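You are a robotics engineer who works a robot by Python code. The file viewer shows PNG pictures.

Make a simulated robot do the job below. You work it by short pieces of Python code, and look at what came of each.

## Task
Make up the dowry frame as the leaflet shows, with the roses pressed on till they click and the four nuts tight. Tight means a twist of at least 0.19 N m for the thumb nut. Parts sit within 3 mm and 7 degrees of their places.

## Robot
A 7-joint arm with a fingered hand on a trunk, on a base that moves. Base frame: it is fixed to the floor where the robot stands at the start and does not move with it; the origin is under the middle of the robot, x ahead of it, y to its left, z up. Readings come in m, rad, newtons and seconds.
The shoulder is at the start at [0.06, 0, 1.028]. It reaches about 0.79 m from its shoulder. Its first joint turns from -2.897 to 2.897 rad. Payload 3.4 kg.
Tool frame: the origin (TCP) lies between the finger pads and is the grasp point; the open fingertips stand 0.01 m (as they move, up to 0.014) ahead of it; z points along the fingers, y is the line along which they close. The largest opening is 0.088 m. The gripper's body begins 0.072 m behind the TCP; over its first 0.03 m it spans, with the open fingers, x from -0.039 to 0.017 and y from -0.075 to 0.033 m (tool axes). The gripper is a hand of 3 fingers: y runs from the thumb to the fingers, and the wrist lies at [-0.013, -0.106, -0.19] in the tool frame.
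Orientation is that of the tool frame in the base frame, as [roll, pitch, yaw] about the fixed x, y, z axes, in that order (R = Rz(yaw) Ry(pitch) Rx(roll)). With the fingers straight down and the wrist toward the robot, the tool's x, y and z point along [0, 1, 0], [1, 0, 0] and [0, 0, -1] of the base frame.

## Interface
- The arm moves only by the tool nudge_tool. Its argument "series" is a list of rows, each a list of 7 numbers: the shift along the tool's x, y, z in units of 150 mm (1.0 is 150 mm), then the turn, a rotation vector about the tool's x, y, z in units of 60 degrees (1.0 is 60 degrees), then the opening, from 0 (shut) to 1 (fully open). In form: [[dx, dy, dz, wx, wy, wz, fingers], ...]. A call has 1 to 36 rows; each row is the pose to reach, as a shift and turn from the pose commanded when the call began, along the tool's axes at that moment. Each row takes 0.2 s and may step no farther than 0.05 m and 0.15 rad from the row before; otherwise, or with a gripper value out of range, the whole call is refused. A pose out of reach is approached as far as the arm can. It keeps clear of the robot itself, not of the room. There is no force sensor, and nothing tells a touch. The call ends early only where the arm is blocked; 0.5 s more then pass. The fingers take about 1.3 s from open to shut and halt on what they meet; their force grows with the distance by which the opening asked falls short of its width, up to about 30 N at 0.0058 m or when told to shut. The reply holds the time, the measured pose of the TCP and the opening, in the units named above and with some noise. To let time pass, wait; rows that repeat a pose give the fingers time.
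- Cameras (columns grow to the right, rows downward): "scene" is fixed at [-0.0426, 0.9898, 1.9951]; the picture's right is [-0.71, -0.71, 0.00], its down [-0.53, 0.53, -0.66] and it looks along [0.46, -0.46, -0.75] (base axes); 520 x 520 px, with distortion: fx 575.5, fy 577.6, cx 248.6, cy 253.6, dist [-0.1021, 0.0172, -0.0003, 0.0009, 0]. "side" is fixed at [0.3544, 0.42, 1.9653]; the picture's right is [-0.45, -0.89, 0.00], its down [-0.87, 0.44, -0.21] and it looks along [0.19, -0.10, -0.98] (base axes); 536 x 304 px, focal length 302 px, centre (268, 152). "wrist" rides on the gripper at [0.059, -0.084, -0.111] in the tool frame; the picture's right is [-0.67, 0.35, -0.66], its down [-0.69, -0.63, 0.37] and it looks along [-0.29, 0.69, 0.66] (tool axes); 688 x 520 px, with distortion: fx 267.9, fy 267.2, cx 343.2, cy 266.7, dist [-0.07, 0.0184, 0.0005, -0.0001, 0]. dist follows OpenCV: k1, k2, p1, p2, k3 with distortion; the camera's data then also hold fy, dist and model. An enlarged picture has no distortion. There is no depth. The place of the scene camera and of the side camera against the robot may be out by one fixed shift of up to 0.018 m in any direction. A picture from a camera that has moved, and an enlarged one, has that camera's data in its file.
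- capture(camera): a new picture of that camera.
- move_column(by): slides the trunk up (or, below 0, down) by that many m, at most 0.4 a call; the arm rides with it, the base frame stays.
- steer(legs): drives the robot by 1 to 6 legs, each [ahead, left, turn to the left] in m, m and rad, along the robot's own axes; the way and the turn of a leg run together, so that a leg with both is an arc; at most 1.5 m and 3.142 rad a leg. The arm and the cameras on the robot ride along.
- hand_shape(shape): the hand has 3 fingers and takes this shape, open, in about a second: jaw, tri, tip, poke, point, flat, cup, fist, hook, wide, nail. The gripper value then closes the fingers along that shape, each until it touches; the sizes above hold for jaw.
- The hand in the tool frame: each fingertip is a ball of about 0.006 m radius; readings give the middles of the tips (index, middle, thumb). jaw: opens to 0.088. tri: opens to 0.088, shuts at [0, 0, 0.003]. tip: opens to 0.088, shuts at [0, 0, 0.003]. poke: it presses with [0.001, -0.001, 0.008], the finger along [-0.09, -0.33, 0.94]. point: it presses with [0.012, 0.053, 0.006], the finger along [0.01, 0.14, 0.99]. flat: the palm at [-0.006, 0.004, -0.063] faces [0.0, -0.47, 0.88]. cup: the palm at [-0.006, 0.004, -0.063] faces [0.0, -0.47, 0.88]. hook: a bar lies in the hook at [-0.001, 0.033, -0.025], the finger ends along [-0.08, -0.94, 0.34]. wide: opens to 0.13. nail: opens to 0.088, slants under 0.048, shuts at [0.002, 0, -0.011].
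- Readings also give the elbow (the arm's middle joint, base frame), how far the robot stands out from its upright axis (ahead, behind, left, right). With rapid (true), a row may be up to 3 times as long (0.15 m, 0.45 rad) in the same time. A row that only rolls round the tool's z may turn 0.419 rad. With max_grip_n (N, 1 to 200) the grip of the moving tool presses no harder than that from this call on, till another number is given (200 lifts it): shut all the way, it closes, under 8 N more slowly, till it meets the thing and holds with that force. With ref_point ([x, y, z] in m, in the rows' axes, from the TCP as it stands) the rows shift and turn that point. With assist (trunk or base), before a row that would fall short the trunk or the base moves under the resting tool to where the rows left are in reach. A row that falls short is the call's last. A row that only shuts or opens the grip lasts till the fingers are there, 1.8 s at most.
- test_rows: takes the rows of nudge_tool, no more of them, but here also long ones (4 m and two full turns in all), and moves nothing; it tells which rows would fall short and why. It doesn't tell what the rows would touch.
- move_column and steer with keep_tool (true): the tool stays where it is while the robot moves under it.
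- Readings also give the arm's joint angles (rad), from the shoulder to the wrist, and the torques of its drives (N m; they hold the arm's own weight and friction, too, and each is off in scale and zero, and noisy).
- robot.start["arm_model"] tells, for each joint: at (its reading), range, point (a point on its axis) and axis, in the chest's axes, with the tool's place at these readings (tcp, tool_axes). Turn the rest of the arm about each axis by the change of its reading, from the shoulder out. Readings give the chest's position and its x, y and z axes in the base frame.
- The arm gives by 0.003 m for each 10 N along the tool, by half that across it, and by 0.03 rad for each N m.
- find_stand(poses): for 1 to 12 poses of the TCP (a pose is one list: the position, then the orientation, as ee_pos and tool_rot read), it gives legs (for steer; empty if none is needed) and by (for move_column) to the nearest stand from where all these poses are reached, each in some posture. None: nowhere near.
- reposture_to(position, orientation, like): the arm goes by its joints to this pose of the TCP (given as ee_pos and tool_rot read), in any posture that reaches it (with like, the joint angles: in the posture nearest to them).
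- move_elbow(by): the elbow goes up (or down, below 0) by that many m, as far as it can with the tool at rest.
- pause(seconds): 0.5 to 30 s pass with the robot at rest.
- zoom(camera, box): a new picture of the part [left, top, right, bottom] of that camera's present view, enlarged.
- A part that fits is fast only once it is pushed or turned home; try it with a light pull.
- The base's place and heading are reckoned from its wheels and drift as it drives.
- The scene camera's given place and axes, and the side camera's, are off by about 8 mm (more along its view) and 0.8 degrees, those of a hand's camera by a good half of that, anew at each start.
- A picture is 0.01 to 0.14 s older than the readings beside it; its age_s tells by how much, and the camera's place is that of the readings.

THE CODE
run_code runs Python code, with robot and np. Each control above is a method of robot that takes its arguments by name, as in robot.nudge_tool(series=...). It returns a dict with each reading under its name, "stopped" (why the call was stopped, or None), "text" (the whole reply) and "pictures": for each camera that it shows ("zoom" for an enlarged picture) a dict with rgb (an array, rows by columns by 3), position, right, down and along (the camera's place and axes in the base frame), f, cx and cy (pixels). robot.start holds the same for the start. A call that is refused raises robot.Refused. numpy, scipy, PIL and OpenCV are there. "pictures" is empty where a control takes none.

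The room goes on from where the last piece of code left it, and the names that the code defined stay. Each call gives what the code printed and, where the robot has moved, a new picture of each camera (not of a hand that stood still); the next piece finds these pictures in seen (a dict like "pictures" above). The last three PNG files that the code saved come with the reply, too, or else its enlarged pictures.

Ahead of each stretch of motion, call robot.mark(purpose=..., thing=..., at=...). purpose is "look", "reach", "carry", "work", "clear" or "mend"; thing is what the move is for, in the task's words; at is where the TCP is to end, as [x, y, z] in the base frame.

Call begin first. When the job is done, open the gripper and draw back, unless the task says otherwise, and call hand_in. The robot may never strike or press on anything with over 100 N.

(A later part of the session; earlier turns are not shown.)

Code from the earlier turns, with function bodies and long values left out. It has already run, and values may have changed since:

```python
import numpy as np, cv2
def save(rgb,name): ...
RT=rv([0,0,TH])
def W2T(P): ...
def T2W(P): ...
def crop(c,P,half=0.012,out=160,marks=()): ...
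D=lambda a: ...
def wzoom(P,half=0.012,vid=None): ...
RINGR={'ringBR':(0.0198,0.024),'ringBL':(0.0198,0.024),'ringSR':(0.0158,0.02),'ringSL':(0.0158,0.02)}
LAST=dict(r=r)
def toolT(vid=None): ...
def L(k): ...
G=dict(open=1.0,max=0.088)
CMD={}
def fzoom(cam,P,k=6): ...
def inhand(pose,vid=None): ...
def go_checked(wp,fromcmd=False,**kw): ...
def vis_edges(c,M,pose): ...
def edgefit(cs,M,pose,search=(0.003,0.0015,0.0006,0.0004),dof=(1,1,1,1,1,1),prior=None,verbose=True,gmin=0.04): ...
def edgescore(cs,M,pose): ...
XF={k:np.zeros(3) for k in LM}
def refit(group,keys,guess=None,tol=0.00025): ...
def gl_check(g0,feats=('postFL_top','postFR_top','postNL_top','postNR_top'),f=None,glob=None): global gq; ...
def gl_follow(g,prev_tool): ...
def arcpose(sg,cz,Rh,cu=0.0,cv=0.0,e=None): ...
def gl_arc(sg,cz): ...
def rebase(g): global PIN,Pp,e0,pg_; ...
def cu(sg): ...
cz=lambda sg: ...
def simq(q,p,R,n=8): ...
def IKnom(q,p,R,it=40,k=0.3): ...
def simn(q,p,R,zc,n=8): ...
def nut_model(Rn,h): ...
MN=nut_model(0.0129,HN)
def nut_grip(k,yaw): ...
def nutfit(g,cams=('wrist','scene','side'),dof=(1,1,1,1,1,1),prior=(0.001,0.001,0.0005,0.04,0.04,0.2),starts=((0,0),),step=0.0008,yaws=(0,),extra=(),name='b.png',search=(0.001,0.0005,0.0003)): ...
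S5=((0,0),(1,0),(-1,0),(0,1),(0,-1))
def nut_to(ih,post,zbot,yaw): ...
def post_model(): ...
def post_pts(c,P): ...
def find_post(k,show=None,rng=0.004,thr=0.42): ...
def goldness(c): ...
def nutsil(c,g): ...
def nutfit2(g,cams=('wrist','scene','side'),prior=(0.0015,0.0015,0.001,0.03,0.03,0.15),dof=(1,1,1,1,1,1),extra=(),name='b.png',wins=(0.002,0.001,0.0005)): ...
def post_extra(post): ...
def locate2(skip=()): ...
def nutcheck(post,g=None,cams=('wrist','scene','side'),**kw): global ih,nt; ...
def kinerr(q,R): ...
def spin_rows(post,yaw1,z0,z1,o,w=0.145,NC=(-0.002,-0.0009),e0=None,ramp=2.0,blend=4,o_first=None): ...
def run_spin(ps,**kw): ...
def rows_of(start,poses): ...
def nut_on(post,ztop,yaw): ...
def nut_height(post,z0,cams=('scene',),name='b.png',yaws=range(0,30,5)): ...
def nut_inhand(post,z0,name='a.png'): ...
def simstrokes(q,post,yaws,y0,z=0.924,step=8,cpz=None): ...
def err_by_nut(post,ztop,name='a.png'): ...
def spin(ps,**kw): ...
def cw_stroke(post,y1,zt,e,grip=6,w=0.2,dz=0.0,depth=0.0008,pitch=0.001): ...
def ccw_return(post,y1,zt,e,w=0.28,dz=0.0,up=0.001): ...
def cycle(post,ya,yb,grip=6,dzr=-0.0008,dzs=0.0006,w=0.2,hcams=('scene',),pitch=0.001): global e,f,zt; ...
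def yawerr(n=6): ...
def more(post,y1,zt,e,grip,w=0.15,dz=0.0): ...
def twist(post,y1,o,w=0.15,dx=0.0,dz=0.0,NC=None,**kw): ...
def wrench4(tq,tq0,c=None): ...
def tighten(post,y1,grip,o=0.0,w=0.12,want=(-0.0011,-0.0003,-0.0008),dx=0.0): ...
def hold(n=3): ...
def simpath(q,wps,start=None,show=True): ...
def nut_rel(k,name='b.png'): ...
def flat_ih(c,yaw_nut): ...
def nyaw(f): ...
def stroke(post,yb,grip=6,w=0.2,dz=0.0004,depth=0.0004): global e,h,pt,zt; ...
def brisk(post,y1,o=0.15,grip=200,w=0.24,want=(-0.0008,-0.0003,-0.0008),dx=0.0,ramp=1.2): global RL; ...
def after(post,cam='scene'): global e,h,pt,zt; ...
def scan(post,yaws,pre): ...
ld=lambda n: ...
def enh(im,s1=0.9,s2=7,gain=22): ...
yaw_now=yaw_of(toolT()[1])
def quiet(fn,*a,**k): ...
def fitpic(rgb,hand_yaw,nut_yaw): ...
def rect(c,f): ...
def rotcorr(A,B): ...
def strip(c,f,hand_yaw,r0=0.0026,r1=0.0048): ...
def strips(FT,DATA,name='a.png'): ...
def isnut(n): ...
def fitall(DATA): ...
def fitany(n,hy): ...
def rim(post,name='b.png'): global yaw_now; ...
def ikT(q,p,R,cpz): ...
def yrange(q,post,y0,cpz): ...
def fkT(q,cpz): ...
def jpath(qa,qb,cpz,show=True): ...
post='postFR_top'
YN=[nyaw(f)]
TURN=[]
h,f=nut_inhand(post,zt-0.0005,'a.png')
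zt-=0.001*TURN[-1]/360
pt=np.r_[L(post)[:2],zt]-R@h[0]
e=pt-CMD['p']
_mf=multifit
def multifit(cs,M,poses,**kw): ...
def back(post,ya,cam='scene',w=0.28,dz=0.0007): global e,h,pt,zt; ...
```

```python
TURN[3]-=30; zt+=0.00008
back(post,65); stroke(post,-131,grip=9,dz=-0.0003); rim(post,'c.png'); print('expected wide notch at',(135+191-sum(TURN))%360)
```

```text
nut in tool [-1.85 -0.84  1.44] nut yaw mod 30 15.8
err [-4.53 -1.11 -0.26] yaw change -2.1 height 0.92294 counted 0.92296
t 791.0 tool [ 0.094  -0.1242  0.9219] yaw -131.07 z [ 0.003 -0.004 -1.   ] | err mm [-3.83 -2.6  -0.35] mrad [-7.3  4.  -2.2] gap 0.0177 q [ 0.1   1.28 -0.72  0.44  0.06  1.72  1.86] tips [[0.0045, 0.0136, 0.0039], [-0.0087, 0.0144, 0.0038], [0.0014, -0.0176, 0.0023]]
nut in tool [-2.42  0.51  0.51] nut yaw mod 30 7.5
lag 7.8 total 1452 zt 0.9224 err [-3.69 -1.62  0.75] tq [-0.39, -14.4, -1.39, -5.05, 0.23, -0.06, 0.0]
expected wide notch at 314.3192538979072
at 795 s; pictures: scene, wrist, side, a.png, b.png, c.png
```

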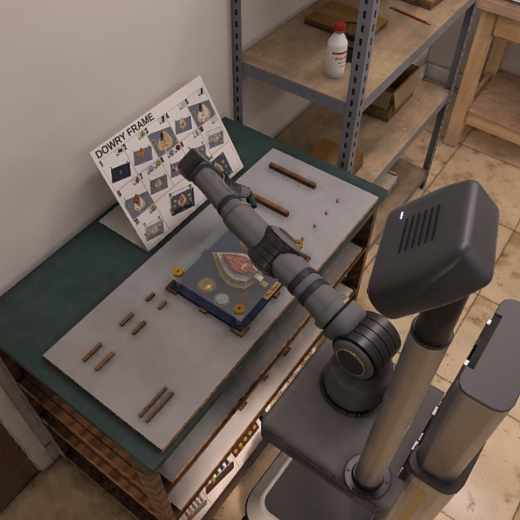

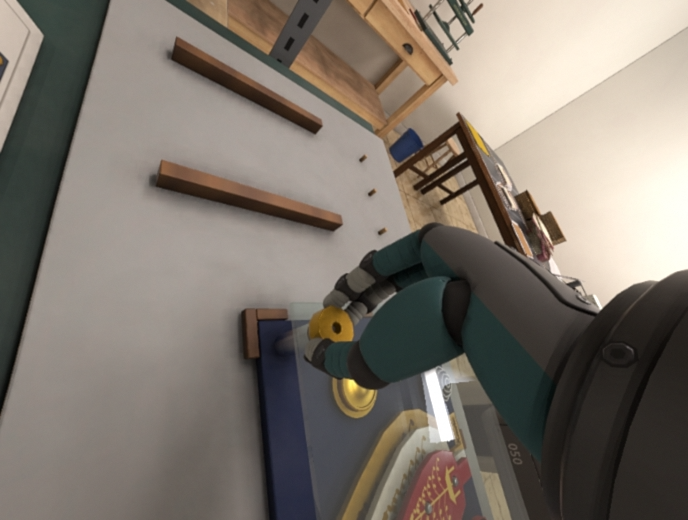

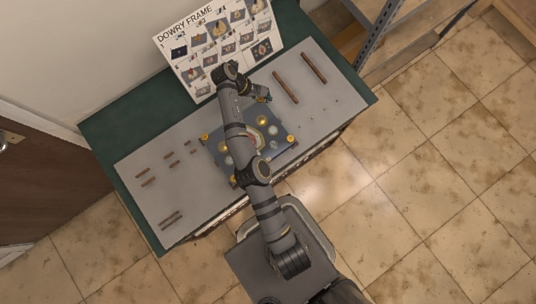

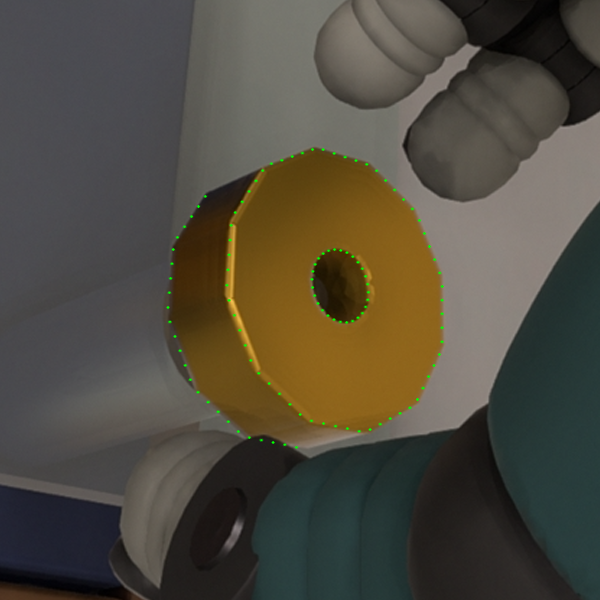

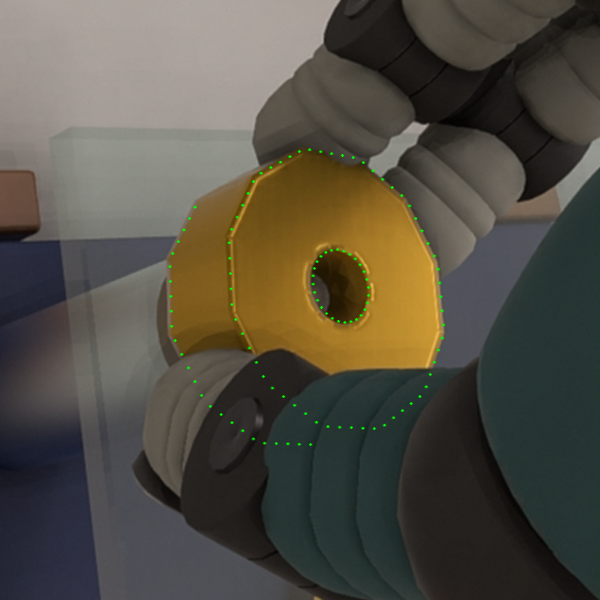

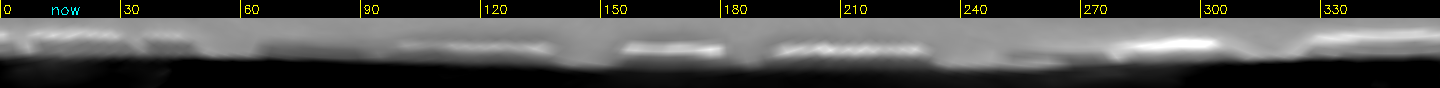

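```python
zt=0.9224; NCs=(-0.0010,-0.0003); ccw_return(post,-25,zt,e+[0,0.0008,-0.0005],dz=0.0,up=-0.0003,w=0.26); after(post,None)
assert np.hypot(*(h[0][:2]-NCs))<0.0035 and abs(h[0][2]+0.0008)<0.003
brisk(post,-105,o=0.0,grip=14,want=(-0.0008,0.0,-0.0006),dx=0.0,w=0.18,ramp=1.5); after(post); rim(post,'b.png')
```

```text
t 798.4 tool [ 0.0901 -0.1194  0.9226] yaw -24.78 z [ 0.003  0.002 -1.   ] | err mm [-6.2   1.24  0.9 ] mrad [-5.7  1.3  0.6] gap 0.0375 q [ 0.55  0.52  0.09  1.65 -0.01  0.32 -0.06] tips [[0.0053, 0.0253, 0.0031], [-0.0098, 0.0241, 0.0036], [-0.0005, -0.0247, 0.0018]]
nut in tool [-1.49  0.98 -0.55] nut yaw mod 30 7.2
err [-4.54  0.44  0.13] nut advanced (mod 30) 0.3
centre by [ 0.6  -1.04 -0.05]
rows 9
loaded: t 802.2 tips [[0.0053, 0.0134, 0.0032], [-0.0106, 0.0129, 0.0028], [-0.0036, -0.0161, 0.0024]] tq [1.17, -11.99, -3.48, -2.57, -0.32, 0.94, 0.01]
open: t 804.1 tq [1.54, -11.85, -3.26, -4.57, -0.36, 0.01, -0.04] spring-back mrad [2.4 1.8 0. ] mm (tool) [-0.3 -0.8 -0.2]
F tool [4.7 1.  0.7] twist on hand 0.25 +- 0.069 res [ 0.6   0.37  0.23 -0.74  0.03  0.24 -0.  ]
board moved by 0.4 mm -> [-2.27  7.87 -2.03] n 4 res 5e-05
t 804.1 tool [ 0.0945 -0.1236  0.9209] yaw -104.73 z [ 0.001  0.001 -1.   ] | err mm [-3.36 -1.56 -0.59] mrad [-2.4  1.7  2.6] gap 0.0361 q [-0.14  0.99 -0.75  1.09 -0.04  1.17  1.52] tips [[0.0049, 0.0251, 0.0039], [-0.0091, 0.0236, 0.0032], [-0.0014, -0.0249, 0.002]]
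nut in tool [-1.9  -0.33 -2.08] nut yaw mod 30 8.8
err [-4.14 -0.76 -1.15] nut advanced (mod 30) -1.6
hidden
at 804 s; pictures: scene, wrist, side, a.png, b.png
```

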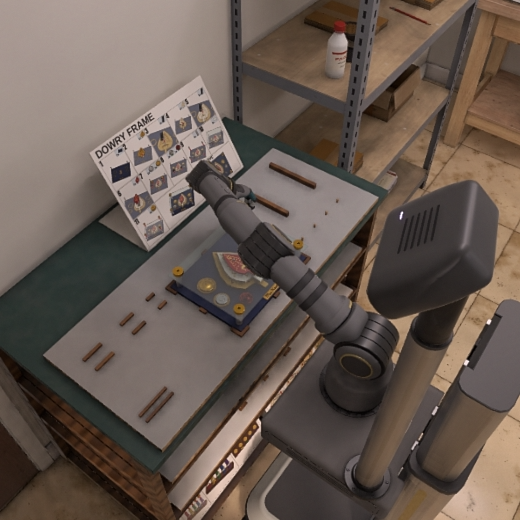

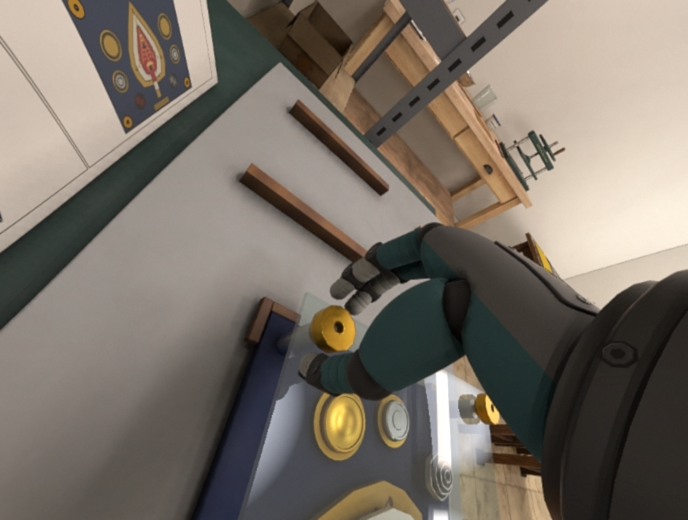

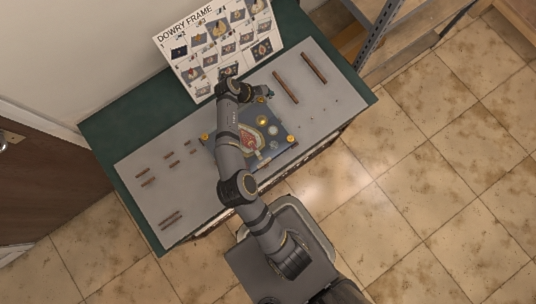

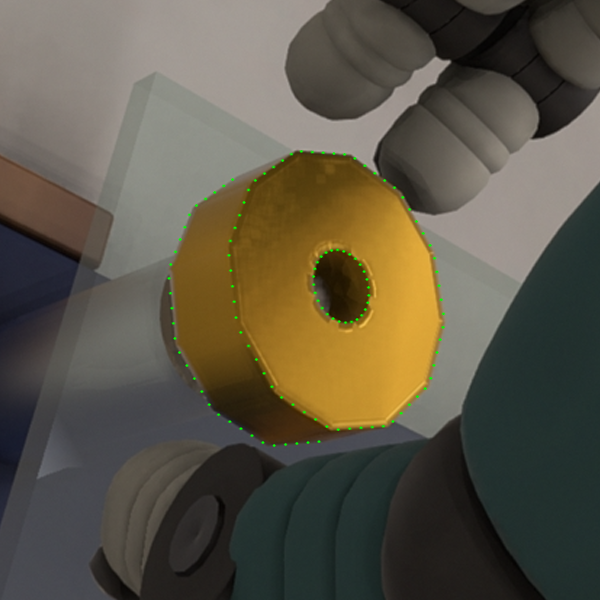

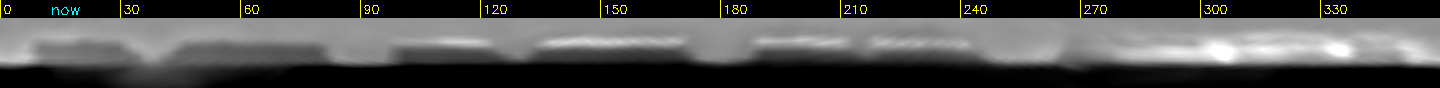

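```python
NCs=(-0.0007,-0.0003); ccw_return(post,-76,zt,e+[-0.0002,0.0008,0.0006],dz=0.0,up=-0.0004,w=0.24); after(post,None)
assert np.hypot(*(h[0][:2]-NCs))<0.0035 and abs(h[0][2]+0.0008)<0.003
brisk(post,-112,want=(-0.0006,0.0,-0.0006),dx=0.0); after(post,None); rim(post,'b.png')
```

```text
t 805.5 tool [ 0.0922 -0.1224  0.9224] yaw -76.41 z [-0.003 -0.    -1.   ] | err mm [-4.9  -0.25 -0.09] mrad [-3.   4.2 -5. ] gap 0.0361 q [-0.18  0.76 -0.69  1.43 -0.14  0.73  1.14] tips [[0.0049, 0.0251, 0.0039], [-0.0091, 0.0236, 0.0032], [-0.0014, -0.0249, 0.002]]
nut in tool [-0.84 -1.01 -0.31] nut yaw mod 30 6.0
err [-4.03 -0.61 -0.35] nut advanced (mod 30) 2.9
centre by [-0.47  0.93 -0.29]
rows 4
loaded: t 807.9 tips [[0.0072, 0.0115, 0.0029], [-0.01, 0.0151, 0.0034], [-0.0041, -0.0146, 0.0008]] tq [0.81, -12.96, -3.53, -2.78, -0.39, 1.04, 0.01]
open: t 809.3 tq [1.12, -12.8, -3.43, -4.33, -0.43, -0.07, -0.03] spring-back mrad [ 0.4  2.  -3. ] mm (tool) [-1.9 -0.2 -0.1]
F tool [5.1 0.7 1.1] twist on hand 0.247 +- 0.069 res [ 0.38  0.2   0.13 -0.44  0.03  0.13 -0.  ]
board moved by 0.56 mm -> [-2.6   7.54 -4.41] n 4 res 7e-05
t 809.3 tool [ 0.0929 -0.1223  0.9223] yaw -111.61 z [ 0.003 -0.001 -1.   ] | err mm [-4.36 -1.22 -0.05] mrad [-4.9 -0.4  5.1] gap 0.036 q [-0.11  1.04 -0.76  0.99 -0.    1.29  1.6 ] tips [[0.0046, 0.0244, 0.0045], [-0.0097, 0.0235, 0.0026], [-0.0002, -0.0252, 0.0027]]
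nut in tool [-0.92  0.51 -1.14] nut yaw mod 30 4.1
err [-4.23 -0.76 -1.05] nut advanced (mod 30) 1.9
at 809 s; pictures: scene, wrist, side, a.png, b.png
```

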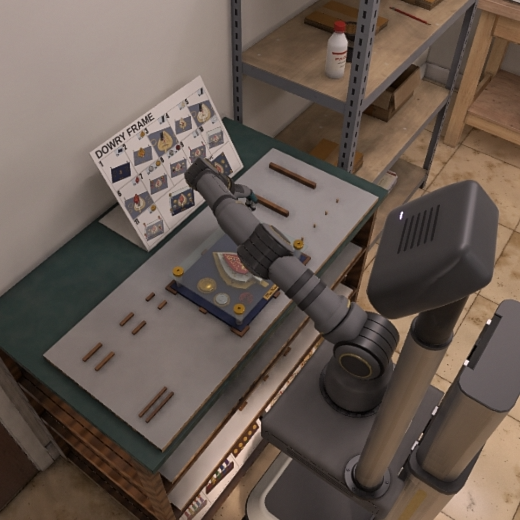

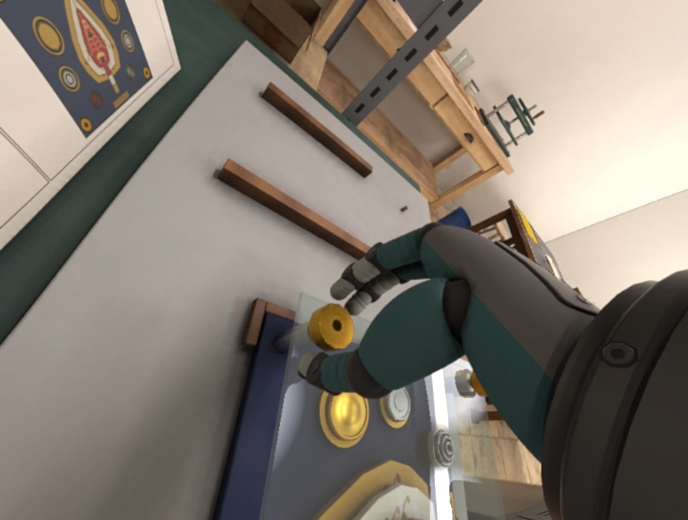

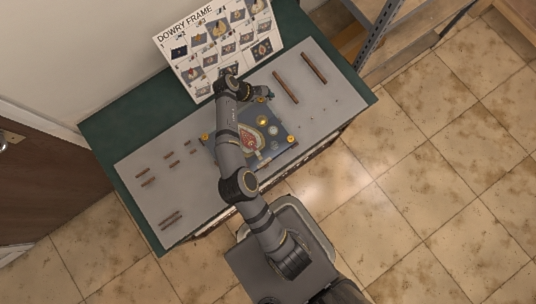

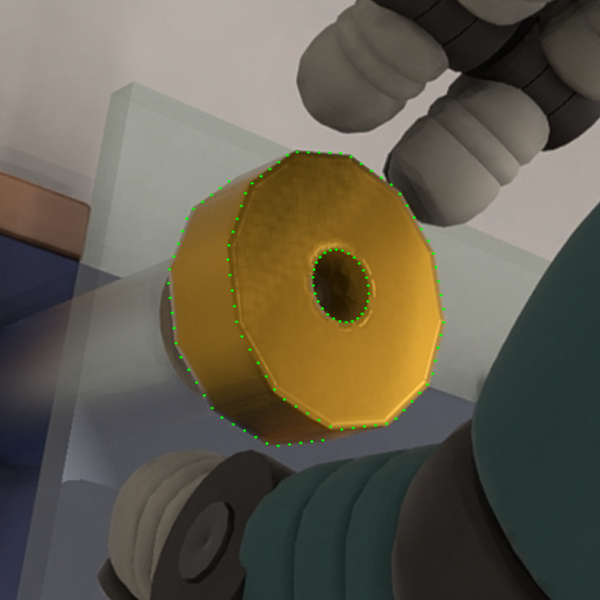

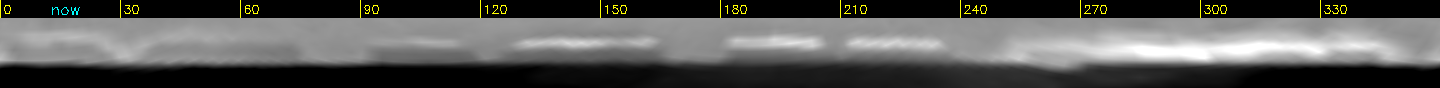

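```python
p0=CMD['p'].copy(); pe=np.array([-0.02,-0.25,1.08]); robot.mark(purpose='clear',thing='dowry frame',at=list(T2W(pe)))
go_checked([(p0+[0,0,0.03],D(-110),0.45),(p0+[-0.03,-0.03,0.10],D(-95),0.9),(pe,D(-70),1.0)],fromcmd=True,v=0.04,w=0.13)
refit('board',list(RINGR))
Pc=T2W(np.array([0,0,0.89])); cs=[fzoom('scene',Pc,3.2),fzoom('side',Pc,3.0)]
save(cv2.resize(cs[0]['rgb'],None,fx=2,fy=2,interpolation=cv2.INTER_CUBIC),'a.png'); save(cv2.resize(cs[1]['rgb'],None,fx=2.6,fy=2.6,interpolation=cv2.INTER_CUBIC),'b.png')
lz=fzoom('scene',T2W(np.array([0.275,-0.22,0.90])),6); save(cv2.resize(lz['rgb'],None,fx=2,fy=2,interpolation=cv2.INTER_CUBIC),'c.png')
```

```text
t 811.5 tool [-0.0231 -0.2511  1.0809] yaw -70.12 z [ 0. -0. -1.] | err mm [-3.1  -1.09  0.92] mrad [-0.3 -0.2 -2.1] gap 0.0818 q [ 0.14  0.37 -0.71  1.44 -0.06  0.83  0.5 ] tips [[0.0054, 0.0459, 0.0032], [-0.0095, 0.0498, 0.0026], [0.001, -0.0505, 0.0018]]
at 816 s; pictures: scene, wrist, side, a.png, b.png, c.png
```

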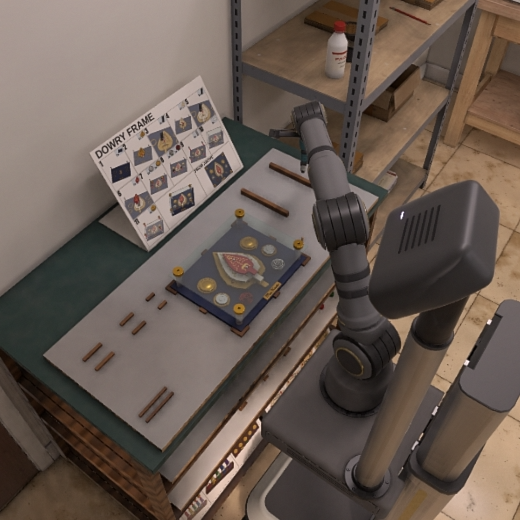

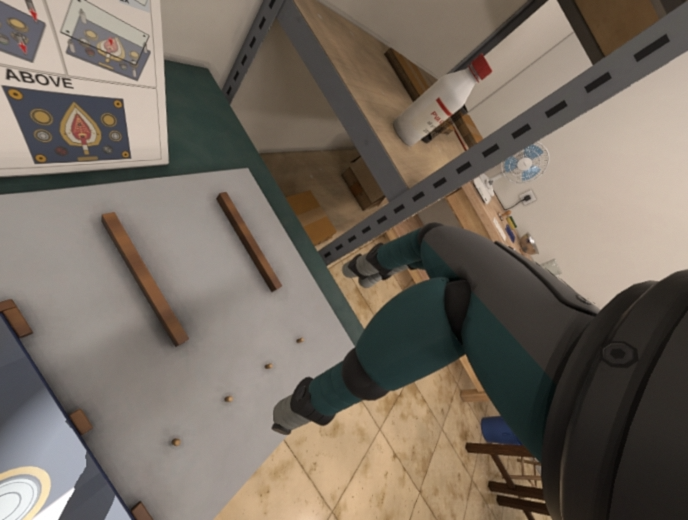

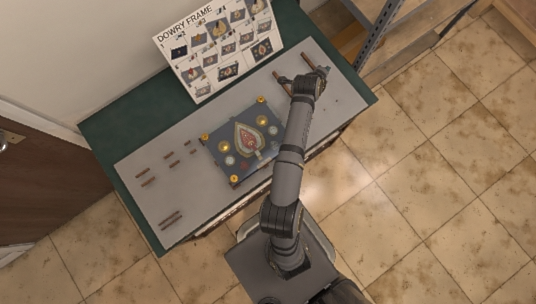

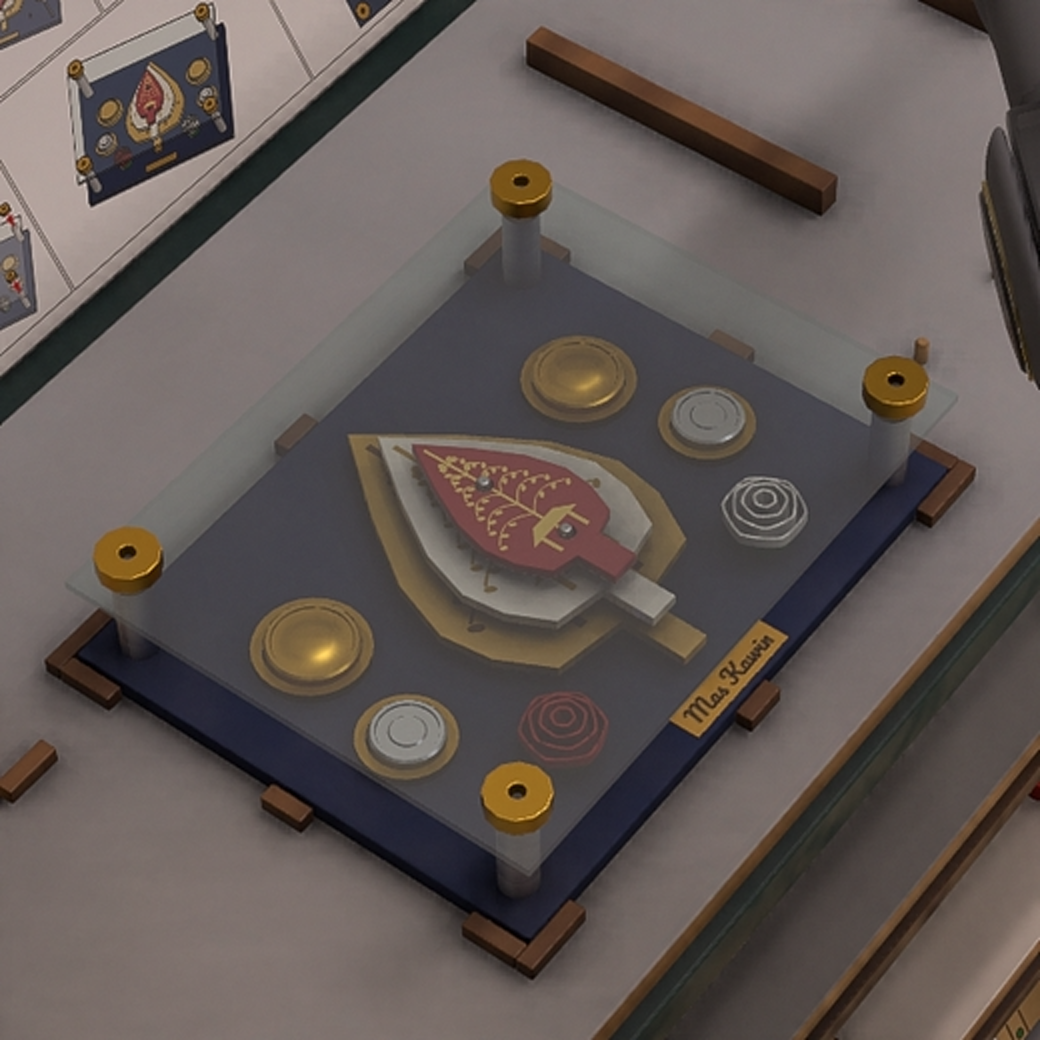

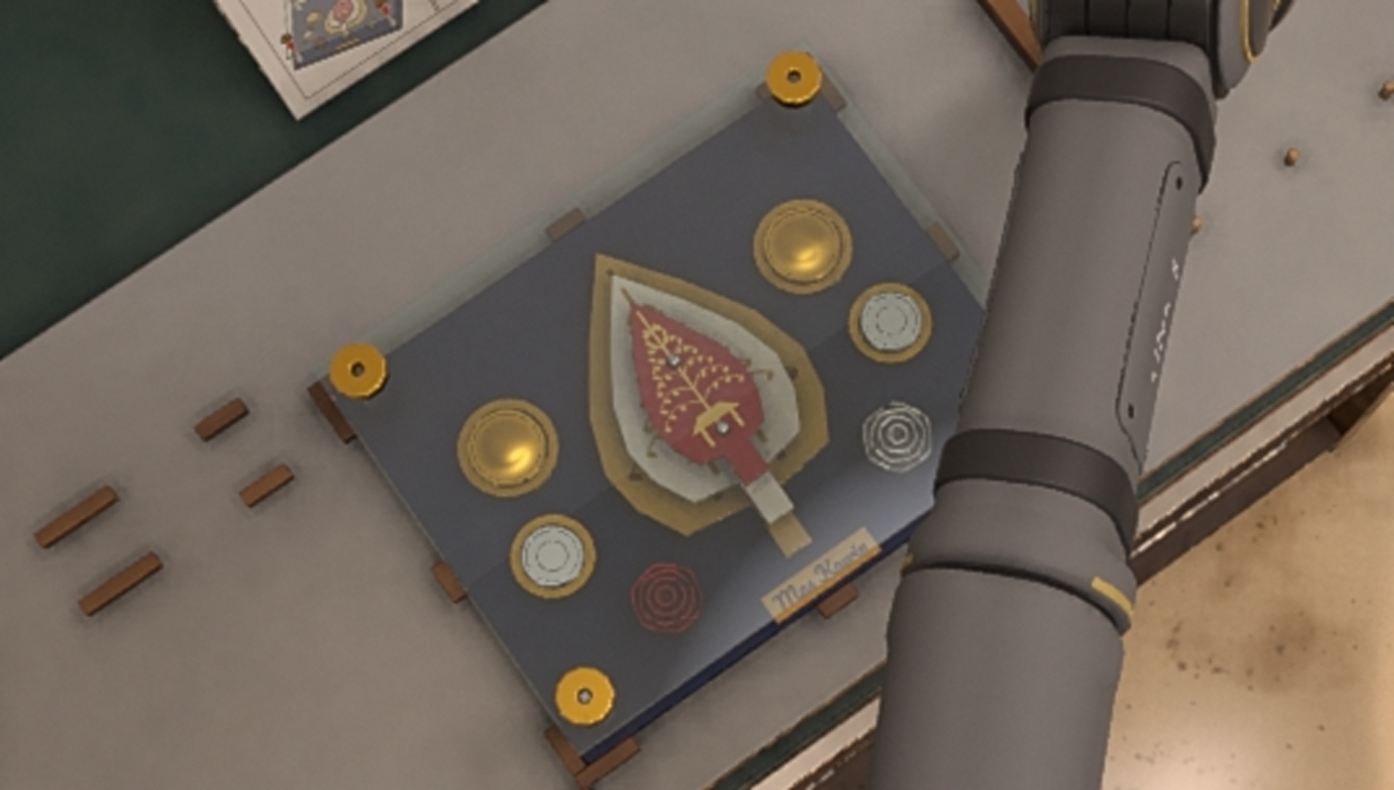

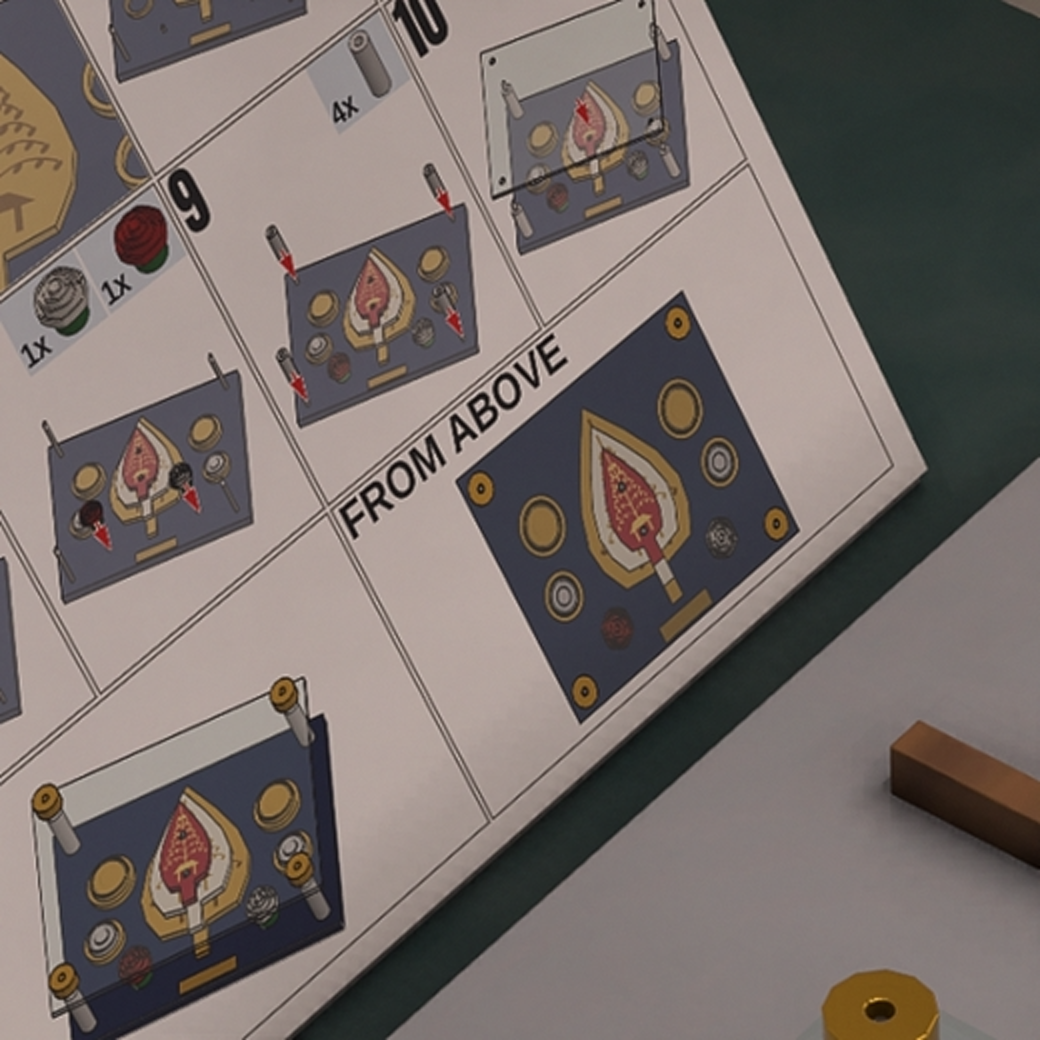

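```python
for pk,was in (('postNR_top',28.2),('postNL_top',25.4),('postFL_top',12.6),('postFR_top',4.1)):
    g=quiet(nut_height,pk,0.9225,cams=('scene',),name=None); print(pk,W2T(g[0]).round(4),'angle',round(nyaw(g),1),'after tightening',was)
print('glass top 0.9097 + nut 0.013 =',0.9227); print(XF[list(RINGR)[0]])
a0=robot.start['pictures']['scene']['rgb']; a1=robot.capture(camera='scene')['pictures']['scene']['rgb']
save(cv2.resize(np.hstack([a0,a1]),None,fx=1.6,fy=1.6,interpolation=cv2.INTER_CUBIC),'a.png')
```

```text
postNR_top [-0.092  -0.1219  0.9227] angle 9.3 after tightening 28.2
postNL_top [-0.092   0.1219  0.9228] angle 1.5 after tightening 25.4
postFL_top [0.092  0.1219 0.9223] angle 18.0 after tightening 12.6
postFR_top [ 0.092  -0.122   0.9225] angle 2.2 after tightening 4.1
glass top 0.9097 + nut 0.013 = 0.9227
[-0.00260431  0.00754229 -0.00441125]
at 826 s; pictures: a.png
```

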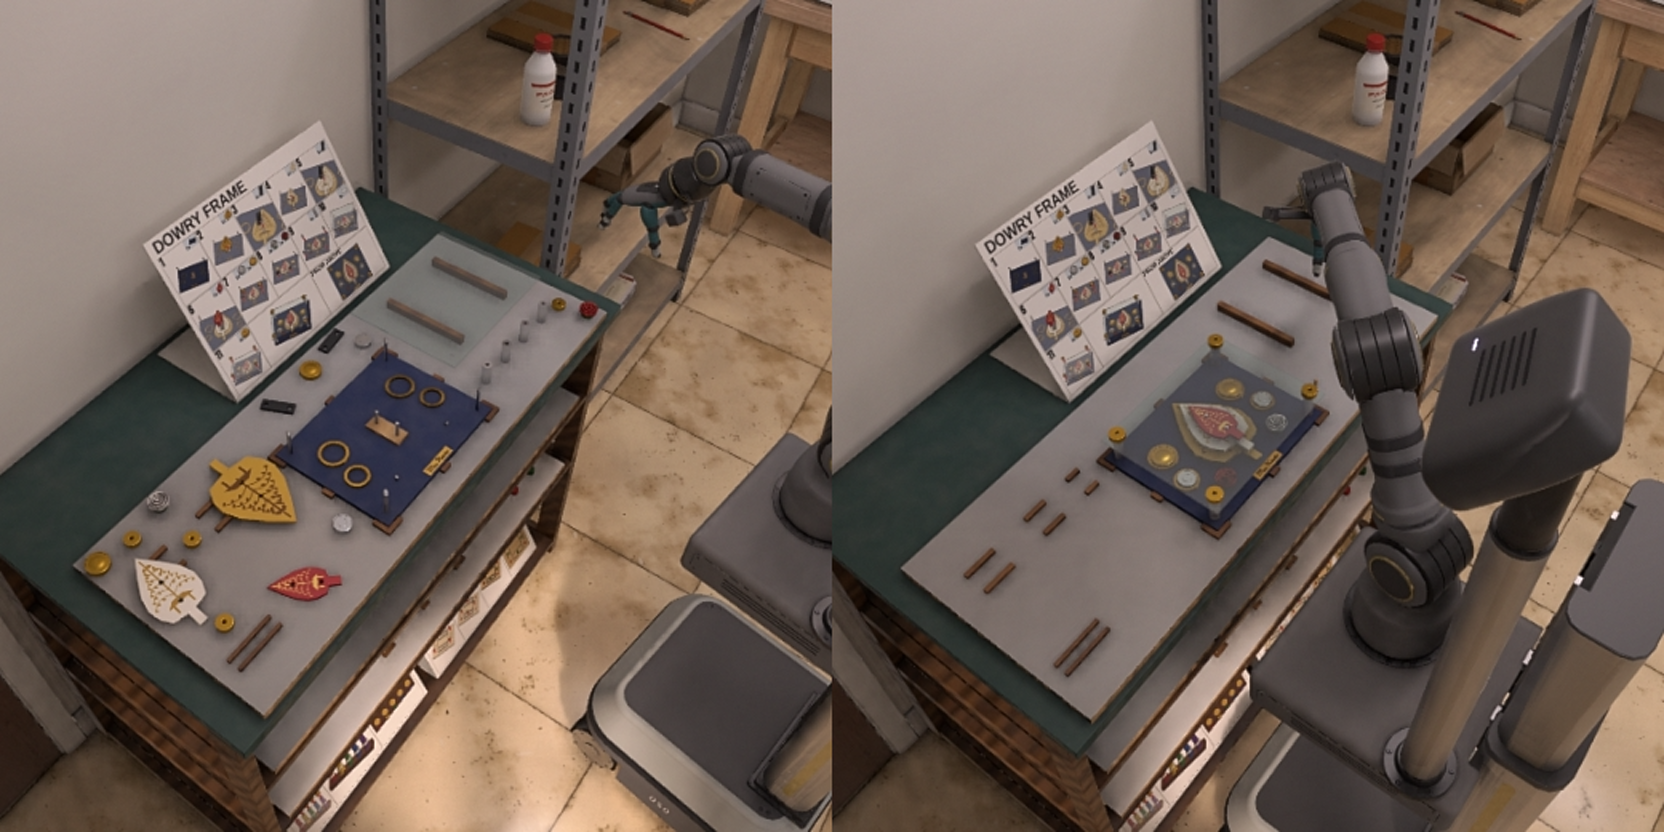

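```python
tl=[]
for pk,was in (('postNR_top',28.2),('postNL_top',25.4),('postFL_top',12.6),('postFR_top',4.1)):
    g0=nut_on(pk,0.9226,0); row=[]
    for cam in('scene','side'):
        c=fzoom(cam,g0[0]-[0,0,0.005]); res=[]
        for y in range(0,30,3):
            try: o=edgefit([c],MN,nut_on(pk,0.9226,y),verbose=False,search=(0.0008,0.0004,0.0003),dof=(1,1,1,0,0,1),prior=[0.0003,0.0003,0.0003,0.01,0.01,0.2]); res.append((edgescore([c],MN,o).sum(),nyaw(o),o))
            except ValueError: pass
        if res:
            print(pk,cam,'was',was,[(round(float(a),1),round(float(s),2)) for s,a,o in res]); o=max(res,key=lambda t:t[0])[2]
            row.append(crop(c,o[0]-[0,0,0.004],0.018,430,[(o[0]+vis_edges(c,MN,o)[0][::2]@o[1].T,(0,255,0))]))
        else: row.append(np.zeros((430,430,3),np.uint8))
    tl.append(np.vstack(row))
save(np.hstack(tl),'a.png')
```

```text
postNR_top scene was 28.2 [(5.9, 0.96), (6.5, 0.96), (6.8, 0.96), (7.5, 0.95), (7.8, 0.96), (8.4, 0.97), (8.3, 0.97), (21.6, 0.93), (5.1, 0.95), (4.4, 0.95)]
postNL_top scene was 25.4 [(3.8, 0.99), (4.1, 0.99), (4.1, 0.99), (4.5, 0.99), (5.7, 0.99), (9.5, 0.95), (19.7, 0.98), (26.0, 0.97), (29.5, 0.98), (2.4, 0.99)]
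postNL_top side was 25.4 [(3.3, 0.98), (3.9, 0.98), (4.0, 0.98), (3.7, 0.98), (3.5, 0.98), (4.4, 0.98), (5.7, 0.98), (2.5, 0.98), (4.0, 0.98), (4.2, 0.98)]
postFL_top scene was 12.6 [(18.5, 0.99), (9.2, 0.95), (17.1, 0.98), (17.4, 0.98), (17.4, 0.98), (17.5, 0.98), (17.6, 0.98), (17.7, 0.98), (17.8, 0.98), (17.6, 0.98)]
postFL_top side was 12.6 [(27.9, 0.95), (5.9, 0.96), (13.3, 1.0), (15.3, 1.0), (16.2, 1.0), (16.8, 1.0), (17.3, 1.0), (18.0, 1.0), (18.5, 1.0), (20.3, 1.0)]
postFR_top scene was 4.1 [(1.6, 0.97), (1.7, 0.97), (1.7, 0.97), (1.8, 0.97), (2.1, 0.97), (1.8, 0.97), (24.9, 0.93), (1.8, 0.97), (2.0, 0.97), (1.7, 0.97)]
postFR_top side was 4.1 [(1.8, 0.94), (2.6, 0.94), (3.6, 0.94), (5.7, 0.95), (12.3, 0.94), (13.5, 0.94), (18.2, 0.94), (24.4, 0.94), (29.7, 0.94), (0.3, 0.94)]
at 841 s; pictures: a.png
```

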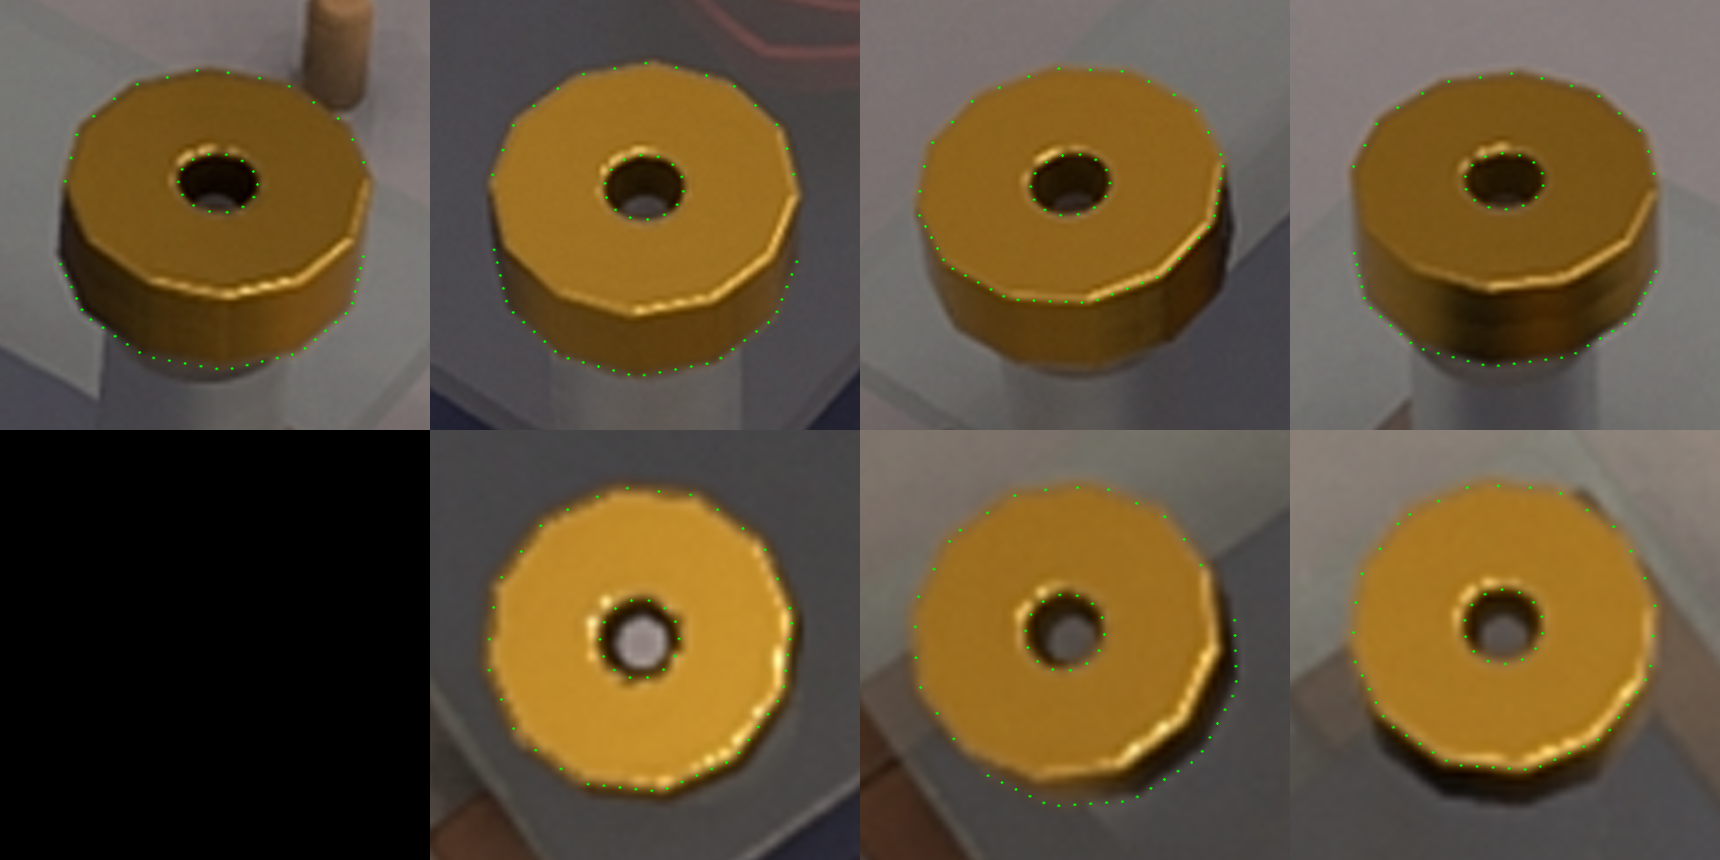

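```python
post='postFL_top'; zt=0.9225; ys=-67; ecur=np.array([-0.0036,-0.0003,0.0]); NCs=(-0.0008,-0.0003)
pt=np.r_[L(post)[:2],zt+0.002]-D(ys)@np.r_[NCs,0]; robot.mark(purpose='mend',thing='thumb nut',at=list(T2W(pt-[0,0,0.0026])))
go_checked([(np.array([0.06,0.03,1.0]),D(-68),0.55),(pt-ecur+[-0.002,-0.006,0.035],D(ys),0.48),(pt-ecur,D(ys),0.48)],fromcmd=True,v=0.04,w=0.13); G['yaw']=ys
def see(post,wide=False):
    global h,e,pt,f
    g=nut_on(post,zt,0); c=wzoom(g[0]-[0,0,0.005],0.022); S=[(a,b) for a in(-2,-1,0,1,2) for b in(-2,-1,0,1,2) if abs(a)+abs(b)<=2] if wide else S5
    f=multifit([c],MN,[(g[0]+RT@[a*0.0013,b*0.0013,0],nut_on(post,zt,y)[1]) for y in(0,10,20) for a,b in S],search=(0.001,0.0005,0.0003),dof=(1,1,1,0,0,1),prior=[0.002,0.002,0.002,0.01,0.01,0.2]); h=inhand(f)
    save(crop(c,f[0]-[0,0,0.006],0.028,600,[(f[0]+vis_edges(c,MN,f)[0]@f[1].T,(0,255,0))]),'a.png')
    global yaw_now; keep=yaw_now; yaw_now=0; strips({'now':(c,f)},{'now':(0,0)},'b.png'); yaw_now=keep
    p,R=toolT(); pt=np.r_[L(post)[:2],zt]-R@h[0]; e=pt-CMD['p']; print('score',edgescore([c],MN,f).round(2),'nut in tool',(h[0]*1000).round(2),'vertex',round(nyaw(f),1),'err',(e*1000).round(2))
see(post,True)
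```

```text
t 844.3 tool [0.092  0.1213 0.9239] yaw -67.09 z [-0.    -0.005 -1.   ] | err mm [-4.52 -1.11 -0.61] mrad [-4.6  0.3 -1.6] gap 0.0427 q [-0.64  0.62 -0.55  1.59 -0.42  0.91  1.61] tips [[0.005, 0.0275, 0.0031], [-0.0091, 0.0269, 0.0033], [-0.0001, -0.0278, 0.0019]]
score [0.96] nut in tool [-0.98  0.42  1.95] vertex 17.6 err [-3.72  0.44 -0.05]
at 844 s; pictures: scene, wrist, side, a.png, b.png
```

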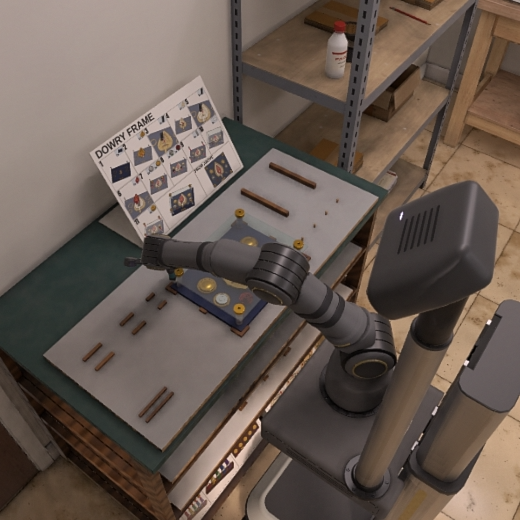

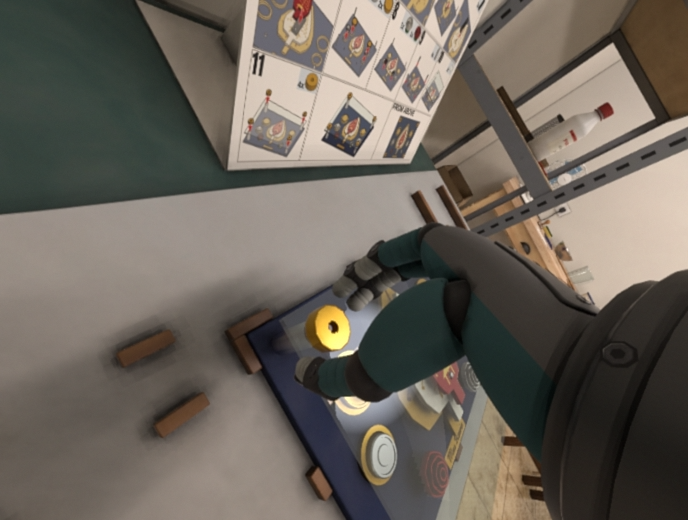

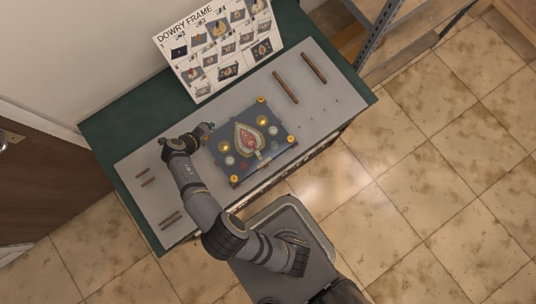

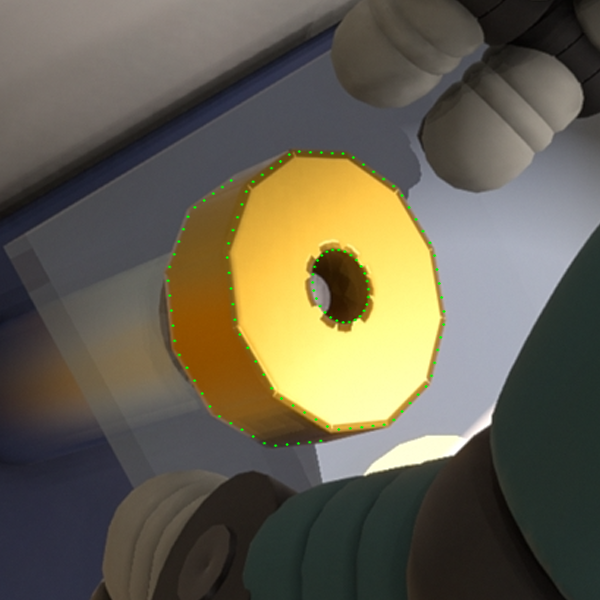

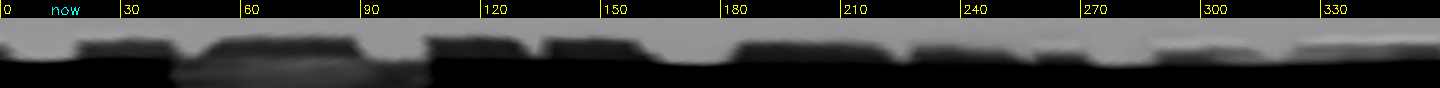

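```python
brisk(post,-103,want=(-0.0009,0.0001,-0.0002),dx=0.0002); refit('board',list(RINGR)); see(post)
```

```text
centre by [ 0.05 -0.34 -2.15]
rows 4
loaded: t 846.4 tips [[0.0048, 0.0154, 0.0038], [-0.0086, 0.0134, 0.0012], [-0.0051, -0.0166, 0.002]] tq [2.16, -12.6, -3.68, -5.67, -0.76, -0.23, 0.25]
open: t 847.7 tq [0.97, -12.11, -2.63, -4.53, -0.43, 0.12, -0.03] spring-back mrad [-0.1 -1.  -3. ] mm (tool) [ 0.8  0.4 -0.6]
F tool [-3.2 -0.7  1.1] twist on hand 0.21 +- 0.067 res [-0.29 -0.21 -0.    0.34 -0.07 -0.1   0.  ]
board moved by 0.9 mm -> [-2.09  7.72 -8.4 ] n 7 res 9e-05
score [0.95] nut in tool [-0.92 -0.64 -1.71] vertex 12.2 err [-3.03 -0.54 -1.69]
at 848 s; pictures: scene, wrist, side, a.png, b.png
```

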